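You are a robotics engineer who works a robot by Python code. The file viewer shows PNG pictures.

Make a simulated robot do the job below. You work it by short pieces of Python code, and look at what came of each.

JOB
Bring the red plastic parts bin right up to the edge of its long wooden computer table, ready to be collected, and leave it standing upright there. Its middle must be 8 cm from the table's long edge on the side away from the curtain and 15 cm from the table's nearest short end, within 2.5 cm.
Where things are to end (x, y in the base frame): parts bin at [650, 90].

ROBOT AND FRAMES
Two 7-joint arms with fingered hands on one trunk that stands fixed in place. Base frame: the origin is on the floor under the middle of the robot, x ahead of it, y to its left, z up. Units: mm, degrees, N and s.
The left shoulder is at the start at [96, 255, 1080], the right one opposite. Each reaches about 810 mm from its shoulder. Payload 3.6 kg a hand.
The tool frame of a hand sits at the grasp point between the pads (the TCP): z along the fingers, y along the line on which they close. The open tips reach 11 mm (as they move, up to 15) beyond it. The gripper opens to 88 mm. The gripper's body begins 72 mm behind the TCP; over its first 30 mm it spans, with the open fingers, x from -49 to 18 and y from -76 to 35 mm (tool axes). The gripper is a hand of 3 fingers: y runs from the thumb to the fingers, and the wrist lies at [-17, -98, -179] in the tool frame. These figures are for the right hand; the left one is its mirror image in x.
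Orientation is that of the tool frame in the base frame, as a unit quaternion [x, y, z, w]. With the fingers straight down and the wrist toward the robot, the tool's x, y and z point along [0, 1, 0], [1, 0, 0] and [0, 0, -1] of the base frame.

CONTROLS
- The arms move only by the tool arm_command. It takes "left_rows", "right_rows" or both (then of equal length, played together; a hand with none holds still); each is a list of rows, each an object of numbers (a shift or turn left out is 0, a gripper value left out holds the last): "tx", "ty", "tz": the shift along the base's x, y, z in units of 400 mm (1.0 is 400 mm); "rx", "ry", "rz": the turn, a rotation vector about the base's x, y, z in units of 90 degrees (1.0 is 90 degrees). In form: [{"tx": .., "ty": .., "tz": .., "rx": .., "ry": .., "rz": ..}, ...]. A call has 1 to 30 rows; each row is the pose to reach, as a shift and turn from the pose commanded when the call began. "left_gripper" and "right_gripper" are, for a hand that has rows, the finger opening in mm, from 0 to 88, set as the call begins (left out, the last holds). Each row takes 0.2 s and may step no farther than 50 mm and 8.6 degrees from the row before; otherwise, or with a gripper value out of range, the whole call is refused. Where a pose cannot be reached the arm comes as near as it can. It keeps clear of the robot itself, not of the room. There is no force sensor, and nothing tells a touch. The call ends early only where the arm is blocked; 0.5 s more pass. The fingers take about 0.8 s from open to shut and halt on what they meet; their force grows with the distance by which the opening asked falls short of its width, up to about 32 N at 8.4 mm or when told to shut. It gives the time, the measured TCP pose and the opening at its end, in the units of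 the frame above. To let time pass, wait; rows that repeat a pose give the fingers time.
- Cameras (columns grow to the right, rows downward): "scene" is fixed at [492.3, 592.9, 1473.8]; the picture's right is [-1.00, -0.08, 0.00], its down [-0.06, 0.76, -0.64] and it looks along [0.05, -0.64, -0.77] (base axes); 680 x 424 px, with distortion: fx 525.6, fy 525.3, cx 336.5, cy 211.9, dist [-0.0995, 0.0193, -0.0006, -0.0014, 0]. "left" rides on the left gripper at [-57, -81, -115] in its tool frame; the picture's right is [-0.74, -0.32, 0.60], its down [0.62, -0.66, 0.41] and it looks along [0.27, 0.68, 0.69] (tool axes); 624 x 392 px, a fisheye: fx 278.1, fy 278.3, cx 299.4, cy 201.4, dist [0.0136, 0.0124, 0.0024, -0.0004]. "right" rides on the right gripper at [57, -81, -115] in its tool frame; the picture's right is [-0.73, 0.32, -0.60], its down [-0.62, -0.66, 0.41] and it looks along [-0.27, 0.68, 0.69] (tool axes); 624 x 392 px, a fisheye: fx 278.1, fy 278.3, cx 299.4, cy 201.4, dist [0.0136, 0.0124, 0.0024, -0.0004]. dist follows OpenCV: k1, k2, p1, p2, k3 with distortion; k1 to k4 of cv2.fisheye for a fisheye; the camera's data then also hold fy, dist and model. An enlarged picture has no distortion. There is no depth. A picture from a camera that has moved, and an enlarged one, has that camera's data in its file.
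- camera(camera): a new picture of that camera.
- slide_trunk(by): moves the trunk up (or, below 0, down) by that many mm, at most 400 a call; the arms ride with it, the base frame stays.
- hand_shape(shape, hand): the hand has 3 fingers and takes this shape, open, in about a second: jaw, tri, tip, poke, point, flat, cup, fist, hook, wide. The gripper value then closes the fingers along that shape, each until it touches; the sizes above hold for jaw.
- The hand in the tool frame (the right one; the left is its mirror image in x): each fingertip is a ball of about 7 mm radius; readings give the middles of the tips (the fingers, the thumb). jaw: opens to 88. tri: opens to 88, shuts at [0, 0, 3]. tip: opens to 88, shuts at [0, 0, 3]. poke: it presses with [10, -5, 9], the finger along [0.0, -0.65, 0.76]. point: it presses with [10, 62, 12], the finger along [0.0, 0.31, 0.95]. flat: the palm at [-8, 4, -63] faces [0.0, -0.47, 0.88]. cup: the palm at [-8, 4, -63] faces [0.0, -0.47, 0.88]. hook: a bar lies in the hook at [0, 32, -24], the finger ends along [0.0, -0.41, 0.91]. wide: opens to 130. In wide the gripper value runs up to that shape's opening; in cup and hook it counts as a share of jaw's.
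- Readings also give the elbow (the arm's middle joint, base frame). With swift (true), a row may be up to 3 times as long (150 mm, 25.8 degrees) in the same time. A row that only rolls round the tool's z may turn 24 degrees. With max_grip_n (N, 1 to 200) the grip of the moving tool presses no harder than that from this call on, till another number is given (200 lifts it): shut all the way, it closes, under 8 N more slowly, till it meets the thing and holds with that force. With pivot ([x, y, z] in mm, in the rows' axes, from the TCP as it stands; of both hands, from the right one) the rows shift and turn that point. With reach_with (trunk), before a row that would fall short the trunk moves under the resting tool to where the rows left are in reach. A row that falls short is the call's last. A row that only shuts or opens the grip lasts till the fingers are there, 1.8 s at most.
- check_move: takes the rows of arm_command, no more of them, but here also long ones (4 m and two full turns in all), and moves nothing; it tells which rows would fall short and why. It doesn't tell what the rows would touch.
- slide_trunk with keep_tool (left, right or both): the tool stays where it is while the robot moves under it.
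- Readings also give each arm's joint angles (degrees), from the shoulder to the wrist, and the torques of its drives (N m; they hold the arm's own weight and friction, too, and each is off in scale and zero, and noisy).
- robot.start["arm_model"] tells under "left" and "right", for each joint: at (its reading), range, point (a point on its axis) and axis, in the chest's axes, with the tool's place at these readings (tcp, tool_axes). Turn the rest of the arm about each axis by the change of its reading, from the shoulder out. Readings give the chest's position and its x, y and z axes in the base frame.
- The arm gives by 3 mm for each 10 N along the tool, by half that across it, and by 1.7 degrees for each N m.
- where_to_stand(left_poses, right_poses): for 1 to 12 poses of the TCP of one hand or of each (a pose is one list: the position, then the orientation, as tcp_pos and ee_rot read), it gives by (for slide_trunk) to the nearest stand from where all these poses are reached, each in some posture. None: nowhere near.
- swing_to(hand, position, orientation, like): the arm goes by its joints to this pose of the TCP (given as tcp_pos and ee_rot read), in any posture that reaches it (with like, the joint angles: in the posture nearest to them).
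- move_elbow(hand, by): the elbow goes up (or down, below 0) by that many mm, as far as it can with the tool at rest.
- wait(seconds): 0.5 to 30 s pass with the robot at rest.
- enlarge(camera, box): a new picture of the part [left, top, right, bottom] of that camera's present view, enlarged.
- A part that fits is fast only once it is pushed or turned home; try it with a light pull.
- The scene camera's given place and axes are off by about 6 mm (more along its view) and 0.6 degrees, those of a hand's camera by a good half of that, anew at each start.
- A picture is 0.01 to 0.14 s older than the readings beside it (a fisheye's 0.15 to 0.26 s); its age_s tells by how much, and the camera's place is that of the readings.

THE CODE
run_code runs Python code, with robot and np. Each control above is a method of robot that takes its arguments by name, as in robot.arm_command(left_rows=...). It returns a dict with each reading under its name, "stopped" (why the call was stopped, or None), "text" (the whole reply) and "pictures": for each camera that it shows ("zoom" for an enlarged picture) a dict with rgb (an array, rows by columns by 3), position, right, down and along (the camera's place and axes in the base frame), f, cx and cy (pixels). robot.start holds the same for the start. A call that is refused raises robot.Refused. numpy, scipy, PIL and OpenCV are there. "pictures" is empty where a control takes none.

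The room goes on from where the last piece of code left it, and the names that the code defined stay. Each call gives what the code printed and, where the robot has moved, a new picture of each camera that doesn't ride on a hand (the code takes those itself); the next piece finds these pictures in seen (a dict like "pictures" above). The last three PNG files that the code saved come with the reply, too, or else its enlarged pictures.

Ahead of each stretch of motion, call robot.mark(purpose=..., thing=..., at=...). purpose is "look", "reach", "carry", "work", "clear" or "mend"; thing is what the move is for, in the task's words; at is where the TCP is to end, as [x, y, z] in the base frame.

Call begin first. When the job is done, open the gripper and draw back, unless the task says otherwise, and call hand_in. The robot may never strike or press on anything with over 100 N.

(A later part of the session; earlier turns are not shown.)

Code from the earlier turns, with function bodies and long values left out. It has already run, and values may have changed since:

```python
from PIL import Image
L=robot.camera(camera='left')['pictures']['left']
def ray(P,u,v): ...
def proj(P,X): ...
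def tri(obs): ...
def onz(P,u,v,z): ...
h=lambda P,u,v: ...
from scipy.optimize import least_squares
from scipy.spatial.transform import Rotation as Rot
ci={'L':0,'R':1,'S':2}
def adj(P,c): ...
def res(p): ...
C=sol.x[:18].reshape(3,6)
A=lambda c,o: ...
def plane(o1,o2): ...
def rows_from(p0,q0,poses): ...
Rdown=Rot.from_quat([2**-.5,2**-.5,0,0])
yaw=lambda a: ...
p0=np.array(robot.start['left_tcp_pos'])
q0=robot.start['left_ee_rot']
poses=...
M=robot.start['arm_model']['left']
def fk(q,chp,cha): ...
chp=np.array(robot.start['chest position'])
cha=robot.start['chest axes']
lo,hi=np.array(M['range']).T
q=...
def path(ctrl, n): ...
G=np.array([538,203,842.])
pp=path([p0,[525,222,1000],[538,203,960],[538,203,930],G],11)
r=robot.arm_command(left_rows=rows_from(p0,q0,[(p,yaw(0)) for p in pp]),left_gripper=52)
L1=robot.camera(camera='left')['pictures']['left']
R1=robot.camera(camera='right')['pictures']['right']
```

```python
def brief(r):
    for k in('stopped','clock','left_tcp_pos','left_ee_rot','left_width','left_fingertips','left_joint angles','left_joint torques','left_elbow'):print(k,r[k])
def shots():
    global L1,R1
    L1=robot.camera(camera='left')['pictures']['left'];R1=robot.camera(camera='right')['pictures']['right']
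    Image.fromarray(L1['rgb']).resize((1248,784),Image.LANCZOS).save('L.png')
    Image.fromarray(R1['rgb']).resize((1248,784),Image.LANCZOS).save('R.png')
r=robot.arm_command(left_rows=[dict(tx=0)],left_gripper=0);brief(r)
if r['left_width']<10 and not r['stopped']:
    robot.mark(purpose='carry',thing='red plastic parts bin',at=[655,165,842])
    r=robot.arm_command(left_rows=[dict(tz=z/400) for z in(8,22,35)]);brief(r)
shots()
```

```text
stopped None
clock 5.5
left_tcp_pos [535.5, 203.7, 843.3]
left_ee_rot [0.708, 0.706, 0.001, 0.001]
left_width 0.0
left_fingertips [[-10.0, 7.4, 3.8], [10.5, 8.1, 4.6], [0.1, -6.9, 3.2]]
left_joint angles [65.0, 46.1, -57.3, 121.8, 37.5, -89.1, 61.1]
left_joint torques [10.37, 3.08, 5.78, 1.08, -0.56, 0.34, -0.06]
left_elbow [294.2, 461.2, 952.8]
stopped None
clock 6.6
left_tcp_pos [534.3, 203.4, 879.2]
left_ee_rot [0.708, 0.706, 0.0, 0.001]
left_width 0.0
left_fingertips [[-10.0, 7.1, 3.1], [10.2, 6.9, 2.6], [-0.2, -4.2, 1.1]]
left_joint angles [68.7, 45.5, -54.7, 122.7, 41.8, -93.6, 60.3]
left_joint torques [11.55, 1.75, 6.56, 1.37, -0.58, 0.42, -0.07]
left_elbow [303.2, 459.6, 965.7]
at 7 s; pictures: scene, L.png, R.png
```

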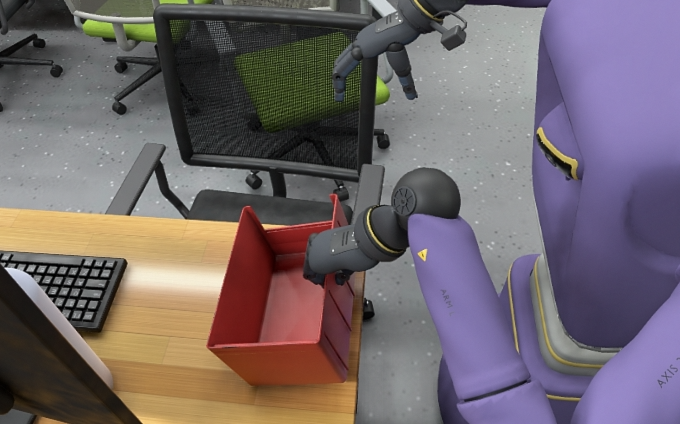

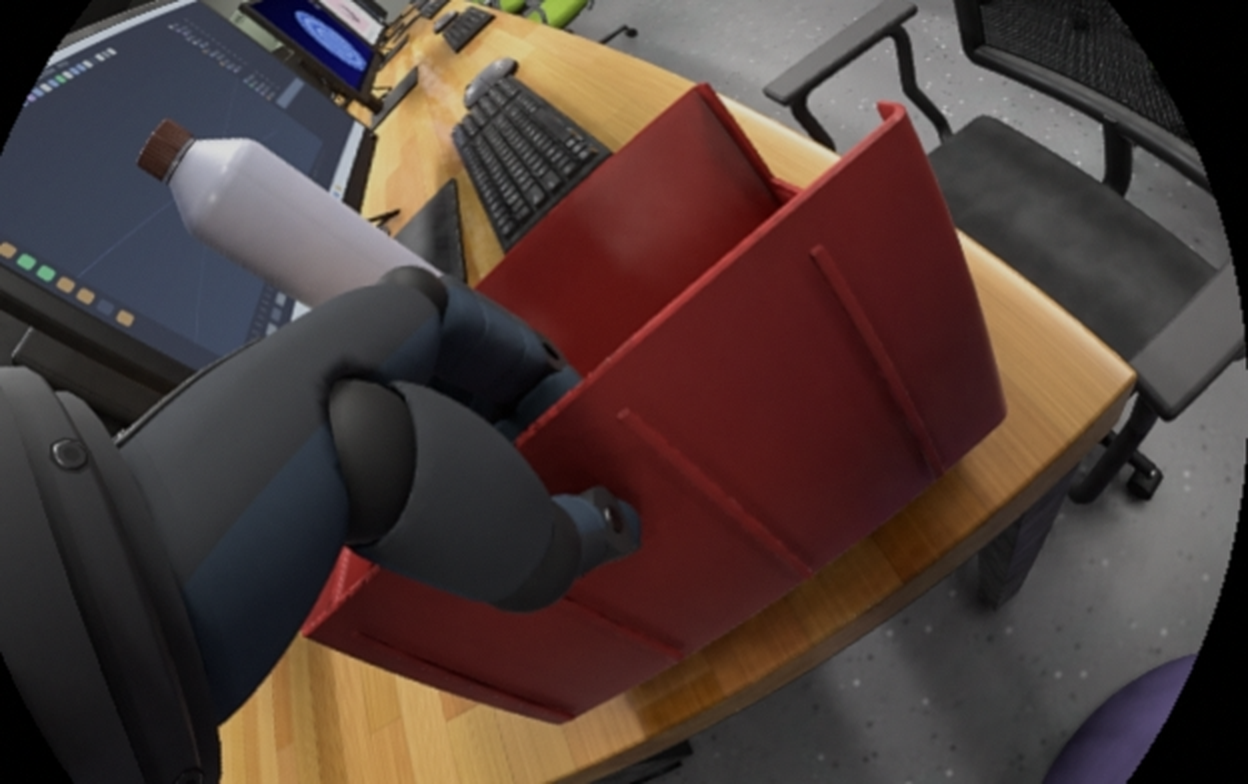

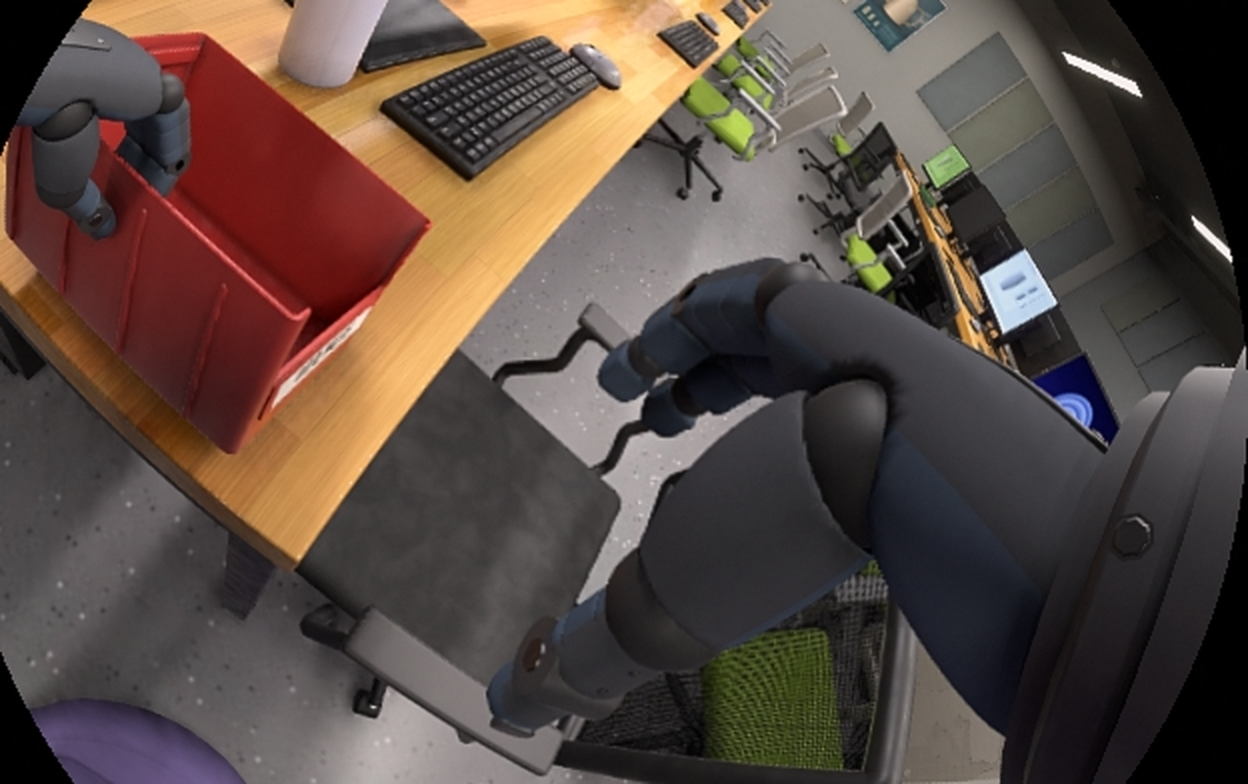

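```python
W,Ln,H=148,234,128
model={'bft':[W/2,Ln/2,H],'bnt':[-W/2,Ln/2,H],'fft':[W/2,-Ln/2,H],'fnt':[-W/2,-Ln/2,H],'bnb':[-W/2+2,Ln/2-4,0],'fnb':[-W/2+3,-Ln/2+4,0],'bfb':[W/2-2,Ln/2-4,0],'ffb':[W/2-3,-Ln/2+4,0]}
def fit(ob,x0):
    def f(p):
        Rr=Rot.from_rotvec(np.radians(p[3:]));r=[]
        for n,c,o in ob:
            a,d=ray(*A(c,o));r+=list(np.cross(Rr.apply(model[n])+p[:3]-a,d))
        return r
    s=least_squares(f,x0);Rr=Rot.from_rotvec(np.radians(s.x[3:]))
    print('pose',s.x[:3].round(1),'euler xyz',Rr.as_euler('xyz',degrees=True).round(1),'rms',np.sqrt(np.mean(s.fun**2)).round(2))
    print({n:(Rr.apply(m)+s.x[:3]).round().tolist() for n,m in model.items()})
    return s.x
S1=seen['scene']
ob=[('fft','L',h(L1,703,83)),('fnt','L',h(L1,903,107)),('fnb','L',h(L1,1005,418)),('bnb','L',h(L1,566,723)),('bnt','L',h(L1,304,634)),
('bft','R',h(R1,203,34)),('fft','R',h(R1,431,221)),('fnt','R',h(R1,303,319)),('fnb','R',h(R1,231,453)),
('bft','S',(S1,208,346)),('bnt','S',(S1,320,343)),('bnb','S',(S1,346,381)),('bfb','S',(S1,252,385)),('fft','S',(S1,245,207))]
x=fit(ob,[611,198,760,0,15,0])
```

```text
pose [582.4 197.8 767.2] euler xyz [-0.1 15.5  0.3] rms 1.22
{'bft': [687.0, 316.0, 871.0], 'bnt': [545.0, 315.0, 910.0], 'fft': [689.0, 82.0, 871.0], 'fnt': [546.0, 81.0, 910.0], 'bnb': [512.0, 310.0, 786.0], 'fnb': [515.0, 84.0, 786.0], 'bfb': [651.0, 311.0, 748.0], 'ffb': [651.0, 85.0, 748.0]}
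at 7 s; pictures: none, as the robot has not moved
```

```python
pc=np.array([536.5,203.3,877.]);n=17;poses=[]
sm=lambda u:(lambda u:0.25*u+0.75*(3*u**2-2*u**3))(np.clip(u,0,1))
off=np.array([-74.5,5.6,0]);c0=pc-off;c1=np.array([650,92,0])
for i in range(1,n+1):
    u=i/n;a=-90*sm(u*n/(n-2))
    cx=c0[0]+(c1[0]-c0[0])*sm(u*1.3);cy=c0[1]+(c1[1]-c0[1])*sm(u)**1.25
    z=877-(877-851)*sm(u*1.6)-(851-841.5)*sm((u-.75)/.25)
    Rz=Rot.from_euler('z',a,degrees=True);p=np.array([cx,cy,z])+Rz.apply(off)
    poses.append((p,yaw(a)))
    cs=np.array([Rz.apply(model[k])[:2]+[cx,cy] for k in('bnb','fnb','bfb','ffb')])
    print(p.round(),round(a),cs.min(0).round(),cs.max(0).round())
rows=rows_from(pc,Rdown.as_quat(),poses)
ck=robot.check_move(left_rows=rows);print(ck['text'])
if 'every row is in reach' in ck['text']:
    robot.mark(purpose='carry',thing='red plastic parts bin',at=poses[-1][0].round().tolist())
    r=robot.arm_command(left_rows=rows);brief(r);shots()
```

```text
[538. 205. 876.] -2 [537.  81.] [689. 313.]
[541. 208. 874.] -6 [531.  75.] [698. 315.]
[545. 212. 871.] -12 [525.  66.] [710. 316.]
[551. 215. 868.] -18 [518.  57.] [724. 316.]
[559. 217. 865.] -25 [512.  48.] [737. 314.]
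[569. 219. 862.] -33 [507.  41.] [750. 308.]
[580. 219. 858.] -41 [505.  34.] [761. 299.]
[592. 218. 856.] -49 [505.  30.] [769. 286.]
[605. 214. 853.] -57 [507.  28.] [774. 270.]
[617. 209. 852.] -65 [511.  27.] [776. 253.]
[629. 203. 851.] -72 [517.  28.] [776. 233.]
[639. 196. 851.] -78 [524.  29.] [774. 215.]
[647. 188. 851.] -84 [530.  30.] [770. 197.]
[653. 180. 849.] -88 [534.  30.] [766. 182.]
[656. 174. 846.] -90 [537.  28.] [763. 172.]
[656. 169. 843.] -90 [537.  23.] [763. 167.]
[656. 166. 842.] -90 [537.  20.] [763. 164.]
every row is in reach
left fingertips at the last pose, as now bent (base frame): [[646.0, 159.0, 840.0], [666.0, 159.0, 840.0], [656.0, 170.0, 842.0]]
stopped None
clock 11.1
left_tcp_pos [654.8, 166.3, 842.8]
left_ee_rot [1.0, 0.001, -0.001, 0.001]
left_width 0.0
left_fingertips [[-10.0, 7.1, 3.1], [10.2, 6.9, 2.6], [-0.1, -4.8, 2.3]]
left_joint angles [83.2, 19.6, -54.2, 47.0, 91.9, -84.8, -69.5]
left_joint torques [16.47, 0.85, 4.44, 2.86, 0.45, 0.1, -0.03]
left_elbow [390.5, 334.3, 1000.0]
at 11 s; pictures: scene, L.png, R.png
```

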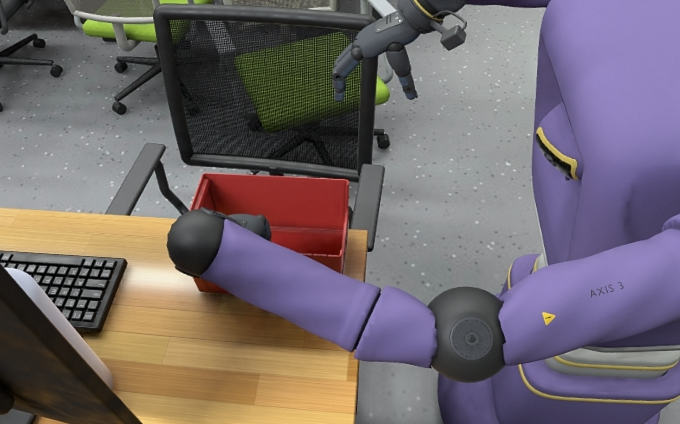

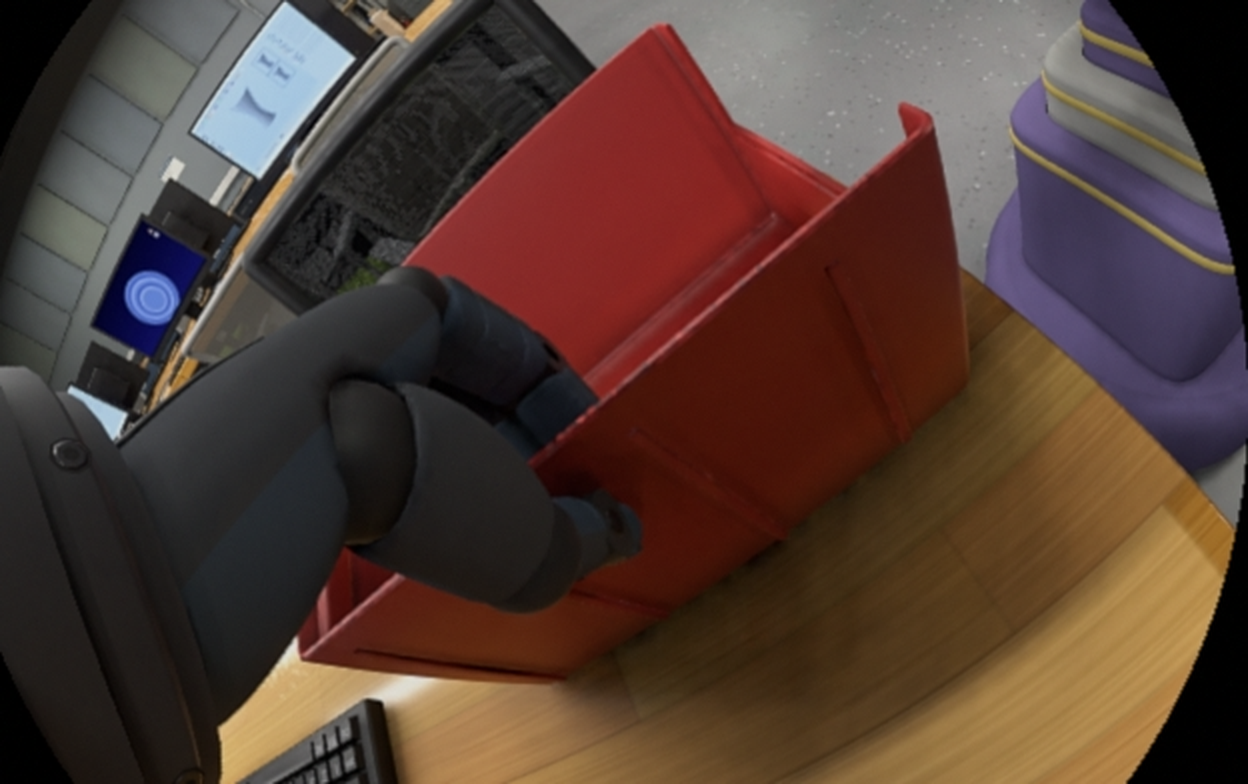

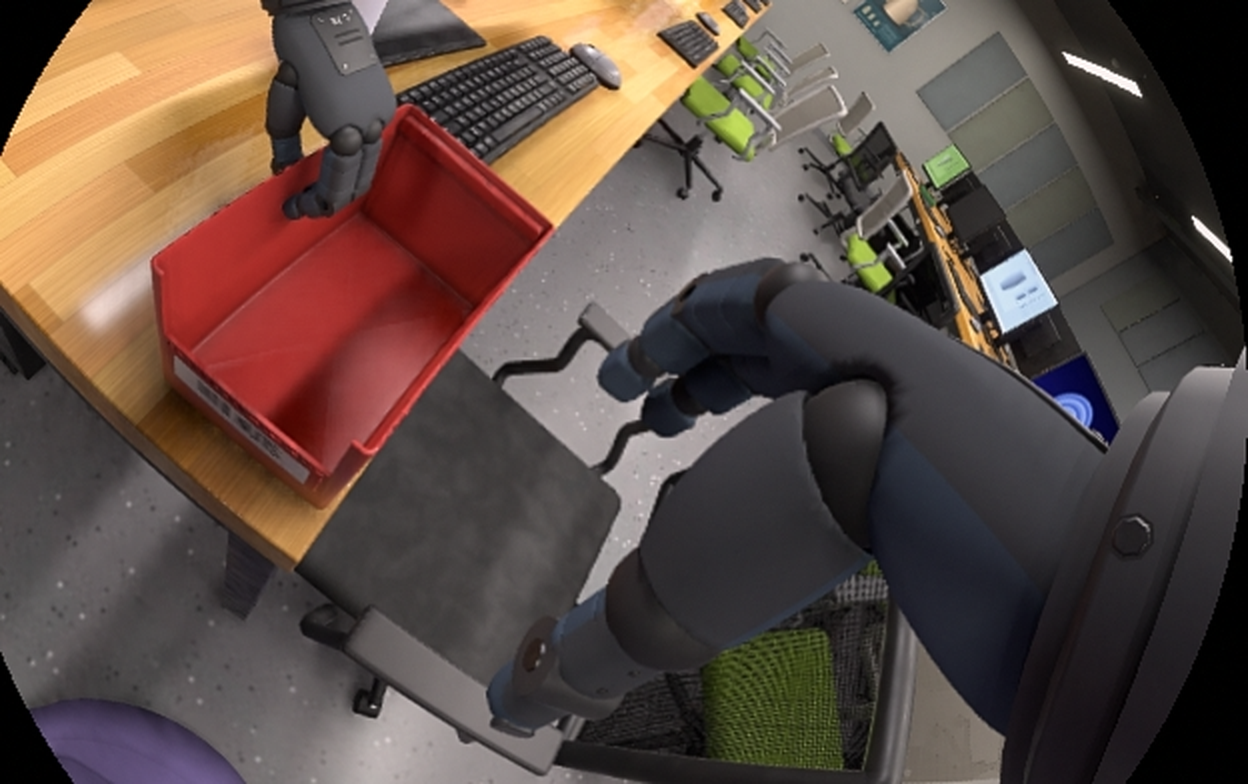

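```python
S1=seen['scene']
def A(c,o):
    P=o[0];cc=C[ci[c]].copy()
    if c=='L':
        Rd=Rot.from_matrix(np.array([P['right'],P['down'],P['along']]).T@np.array([L['right'],L['down'],L['along']]))
        cc=np.r_[Rd.apply(cc[:3]),Rd.apply(cc[3:])]
    return adj(P,cc),o[1],o[2]
ob=[('fft','L',h(L1,661,24)),('fnt','L',h(L1,931,117)),('fnb','L',h(L1,969,380)),('bnb','L',h(L1,558,683)),('bnt','L',h(L1,301,659)),
('bft','R',h(R1,554,228)),('fft','R',h(R1,369,458)),('fnt','R',h(R1,152,261)),('bnt','R',h(R1,408,103)),('ffb','R',h(R1,321,509)),
('bft','S',(S1,203,173)),('fft','S',(S1,349,180)),('bnb','S',(S1,199,291))]
x=fit(ob,[650,92,746,0,0,-90])
```

```text
pose [649.9  94.1 749. ] euler xyz [ -0.    0.6 -89.6] rms 0.9
{'bft': [768.0, 20.0, 876.0], 'bnt': [766.0, 168.0, 878.0], 'fft': [534.0, 18.0, 876.0], 'fnt': [532.0, 166.0, 878.0], 'bnb': [762.0, 167.0, 750.0], 'fnb': [536.0, 164.0, 750.0], 'bfb': [763.0, 23.0, 748.0], 'ffb': [537.0, 22.0, 748.0]}
at 11 s; pictures: none, as the robot has not moved
```

```python
pe=poses[-1][0].copy();E=np.array([570,250,985.])
pp=path([pe,pe+[0,0,90],pe+[0,0,130],[630,195,985],E],9)
ps=[(pe,yaw(-90)),(pe,yaw(-90))]
for i,p in enumerate(pp):ps.append((p,yaw(-90+32*sm((i-3)/5) if i>3 else -90)))
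for p,rr in ps:print(p.round(),(rr*Rdown.inv()).as_rotvec(degrees=True).round(1))
rows=rows_from(pe,yaw(-90).as_quat(),ps)
ck=robot.check_move(left_rows=rows);print(ck['text'])
if 'every row is in reach' in ck['text']:
    robot.mark(purpose='clear',thing='red plastic parts bin',at=E.tolist())
    r=robot.arm_command(left_rows=rows,left_gripper=60);brief(r);shots()
```

```text
[656. 166. 842.] [  0.   0. -90.]
[656. 166. 842.] [  0.   0. -90.]
[656. 167. 854.] [  0.   0. -90.]
[655. 167. 876.] [  0.   0. -90.]
[655. 168. 905.] [  0.   0. -90.]
[651. 172. 938.] [  0.   0. -90.]
[638. 185. 966.] [  0.    0.  -85.9]
[616. 207. 980.] [  0.    0.  -78.4]
[595. 227. 984.] [  0.    0.  -69.6]
[579. 242. 985.] [  0.    0.  -62.1]
[570. 250. 985.] [  0.   0. -58.]
every row is in reach
left fingertips at the last pose, as now bent (base frame): [[565.0, 238.0, 984.0], [582.0, 249.0, 984.0], [567.0, 254.0, 984.0]]
Traceback (most recent call last):
  File "code11", line 11, in <module>
    r=robot.arm_command(left_rows=rows,left_gripper=60);brief(r);shots()
Refused: row 9 steps farther than a row can; nothing moved
at 11 s; pictures: scene
```

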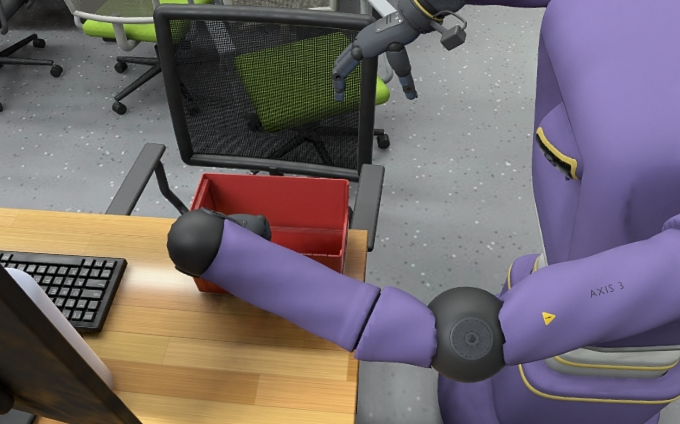

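```python
ps=[(pe,yaw(-90)),(pe,yaw(-90))]
for i,p in enumerate(pp):ps.append((p,yaw(-90+29*sm((i-3)/5) if i>3 else -90)))
rows=rows_from(pe,yaw(-90).as_quat(),ps)
robot.mark(purpose='clear',thing='red plastic parts bin',at=E.tolist())
r=robot.arm_command(left_rows=rows,left_gripper=60);brief(r);shots()
```

```text
stopped None
clock 15.3
left_tcp_pos [570.3, 248.8, 986.8]
left_ee_rot [0.968, 0.251, -0.002, 0.001]
left_width 59.0
left_fingertips [[-10.4, 37.6, 2.7], [9.8, 37.1, 3.0], [-0.4, -38.0, 2.5]]
left_joint angles [84.1, 48.6, -47.9, 93.3, 92.9, -84.4, -20.3]
left_joint torques [12.8, 1.62, 5.64, 0.53, 0.11, 0.32, -0.04]
left_elbow [314.7, 475.3, 1034.9]
at 15 s; pictures: scene, L.png, R.png
```

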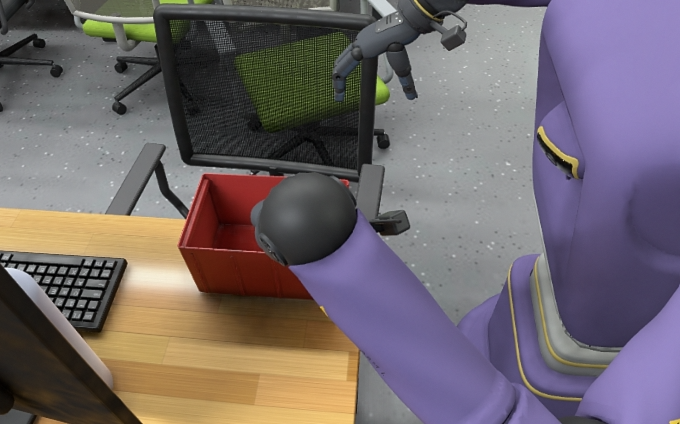

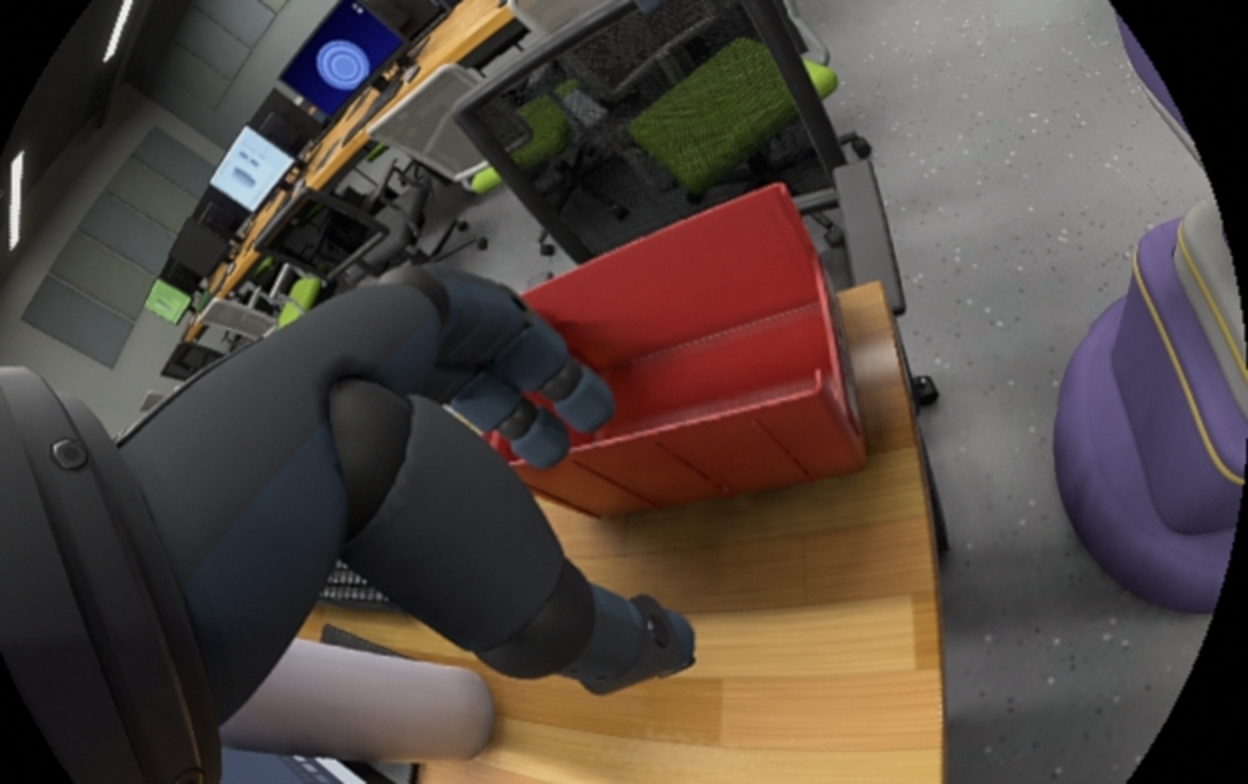

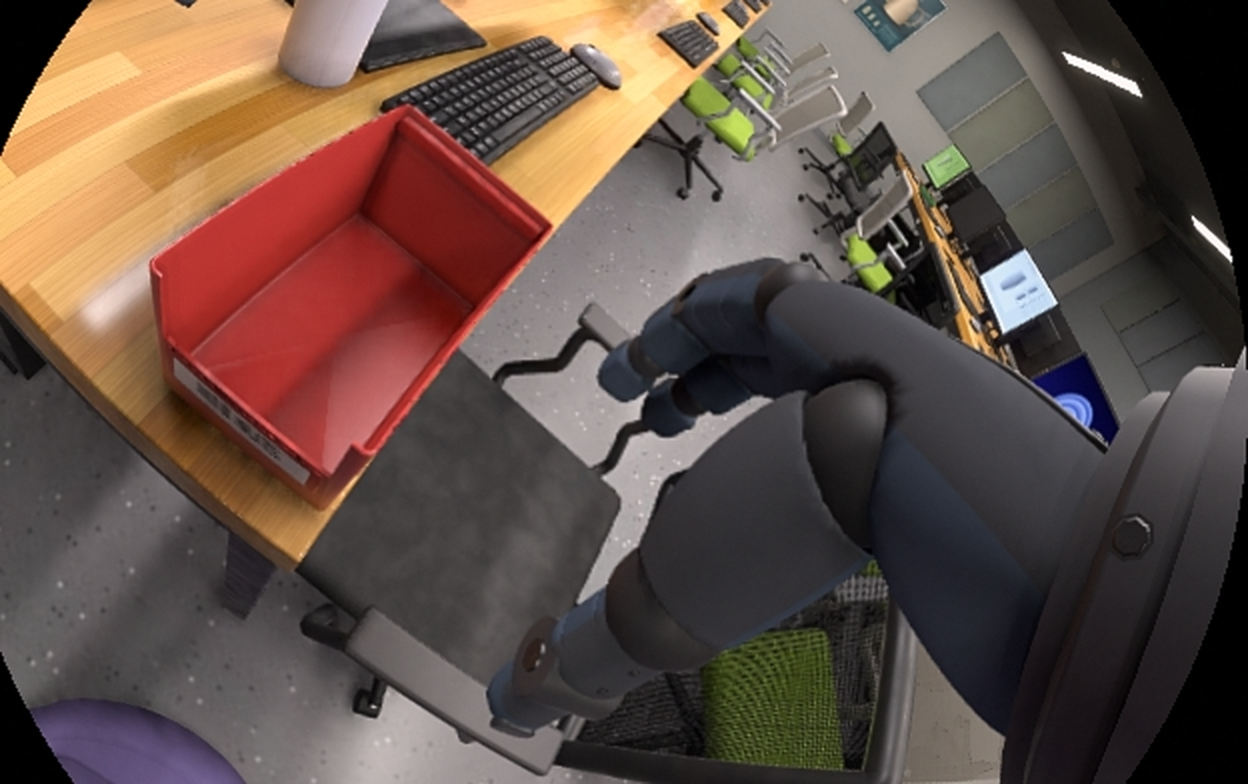

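```python
S1=seen['scene']
ob=[('fft','L',h(L1,781,183)),('fnt','L',h(L1,822,390)),('fnb','L',h(L1,865,468)),
('bft','R',h(R1,553,229)),('fft','R',h(R1,368,459)),('fnt','R',h(R1,151,262)),('bnt','R',h(R1,408,104)),('ffb','R',h(R1,321,509)),
('bft','S',(S1,203,173)),('bnt','S',(S1,179,247)),('bnb','S',(S1,199,291))]
x=fit(ob,[650,92,746,0,0,-90])
tc=tri([A('L',h(L1,882,281)),A('R',h(R1,297,563))]);print(tc,x[:2]-tc[0][:2])
```

```text
pose [650.8  92.9 746.9] euler xyz [ -0.1  -0.2 -89.7] rms 1.14
{'bft': [768.0, 20.0, 875.0], 'bnt': [768.0, 168.0, 874.0], 'fft': [534.0, 19.0, 875.0], 'fnt': [534.0, 167.0, 875.0], 'bnb': [763.0, 165.0, 746.0], 'fnb': [537.0, 163.0, 747.0], 'bfb': [764.0, 21.0, 747.0], 'ffb': [538.0, 21.0, 747.0]}
(array([500.4,  15.5, 747.4]), [0.9, 0.9]) [150.3997925   77.41806537]
at 15 s; pictures: none, as the robot has not moved
```

Request:
hand_in()

```text
Handed in.
```

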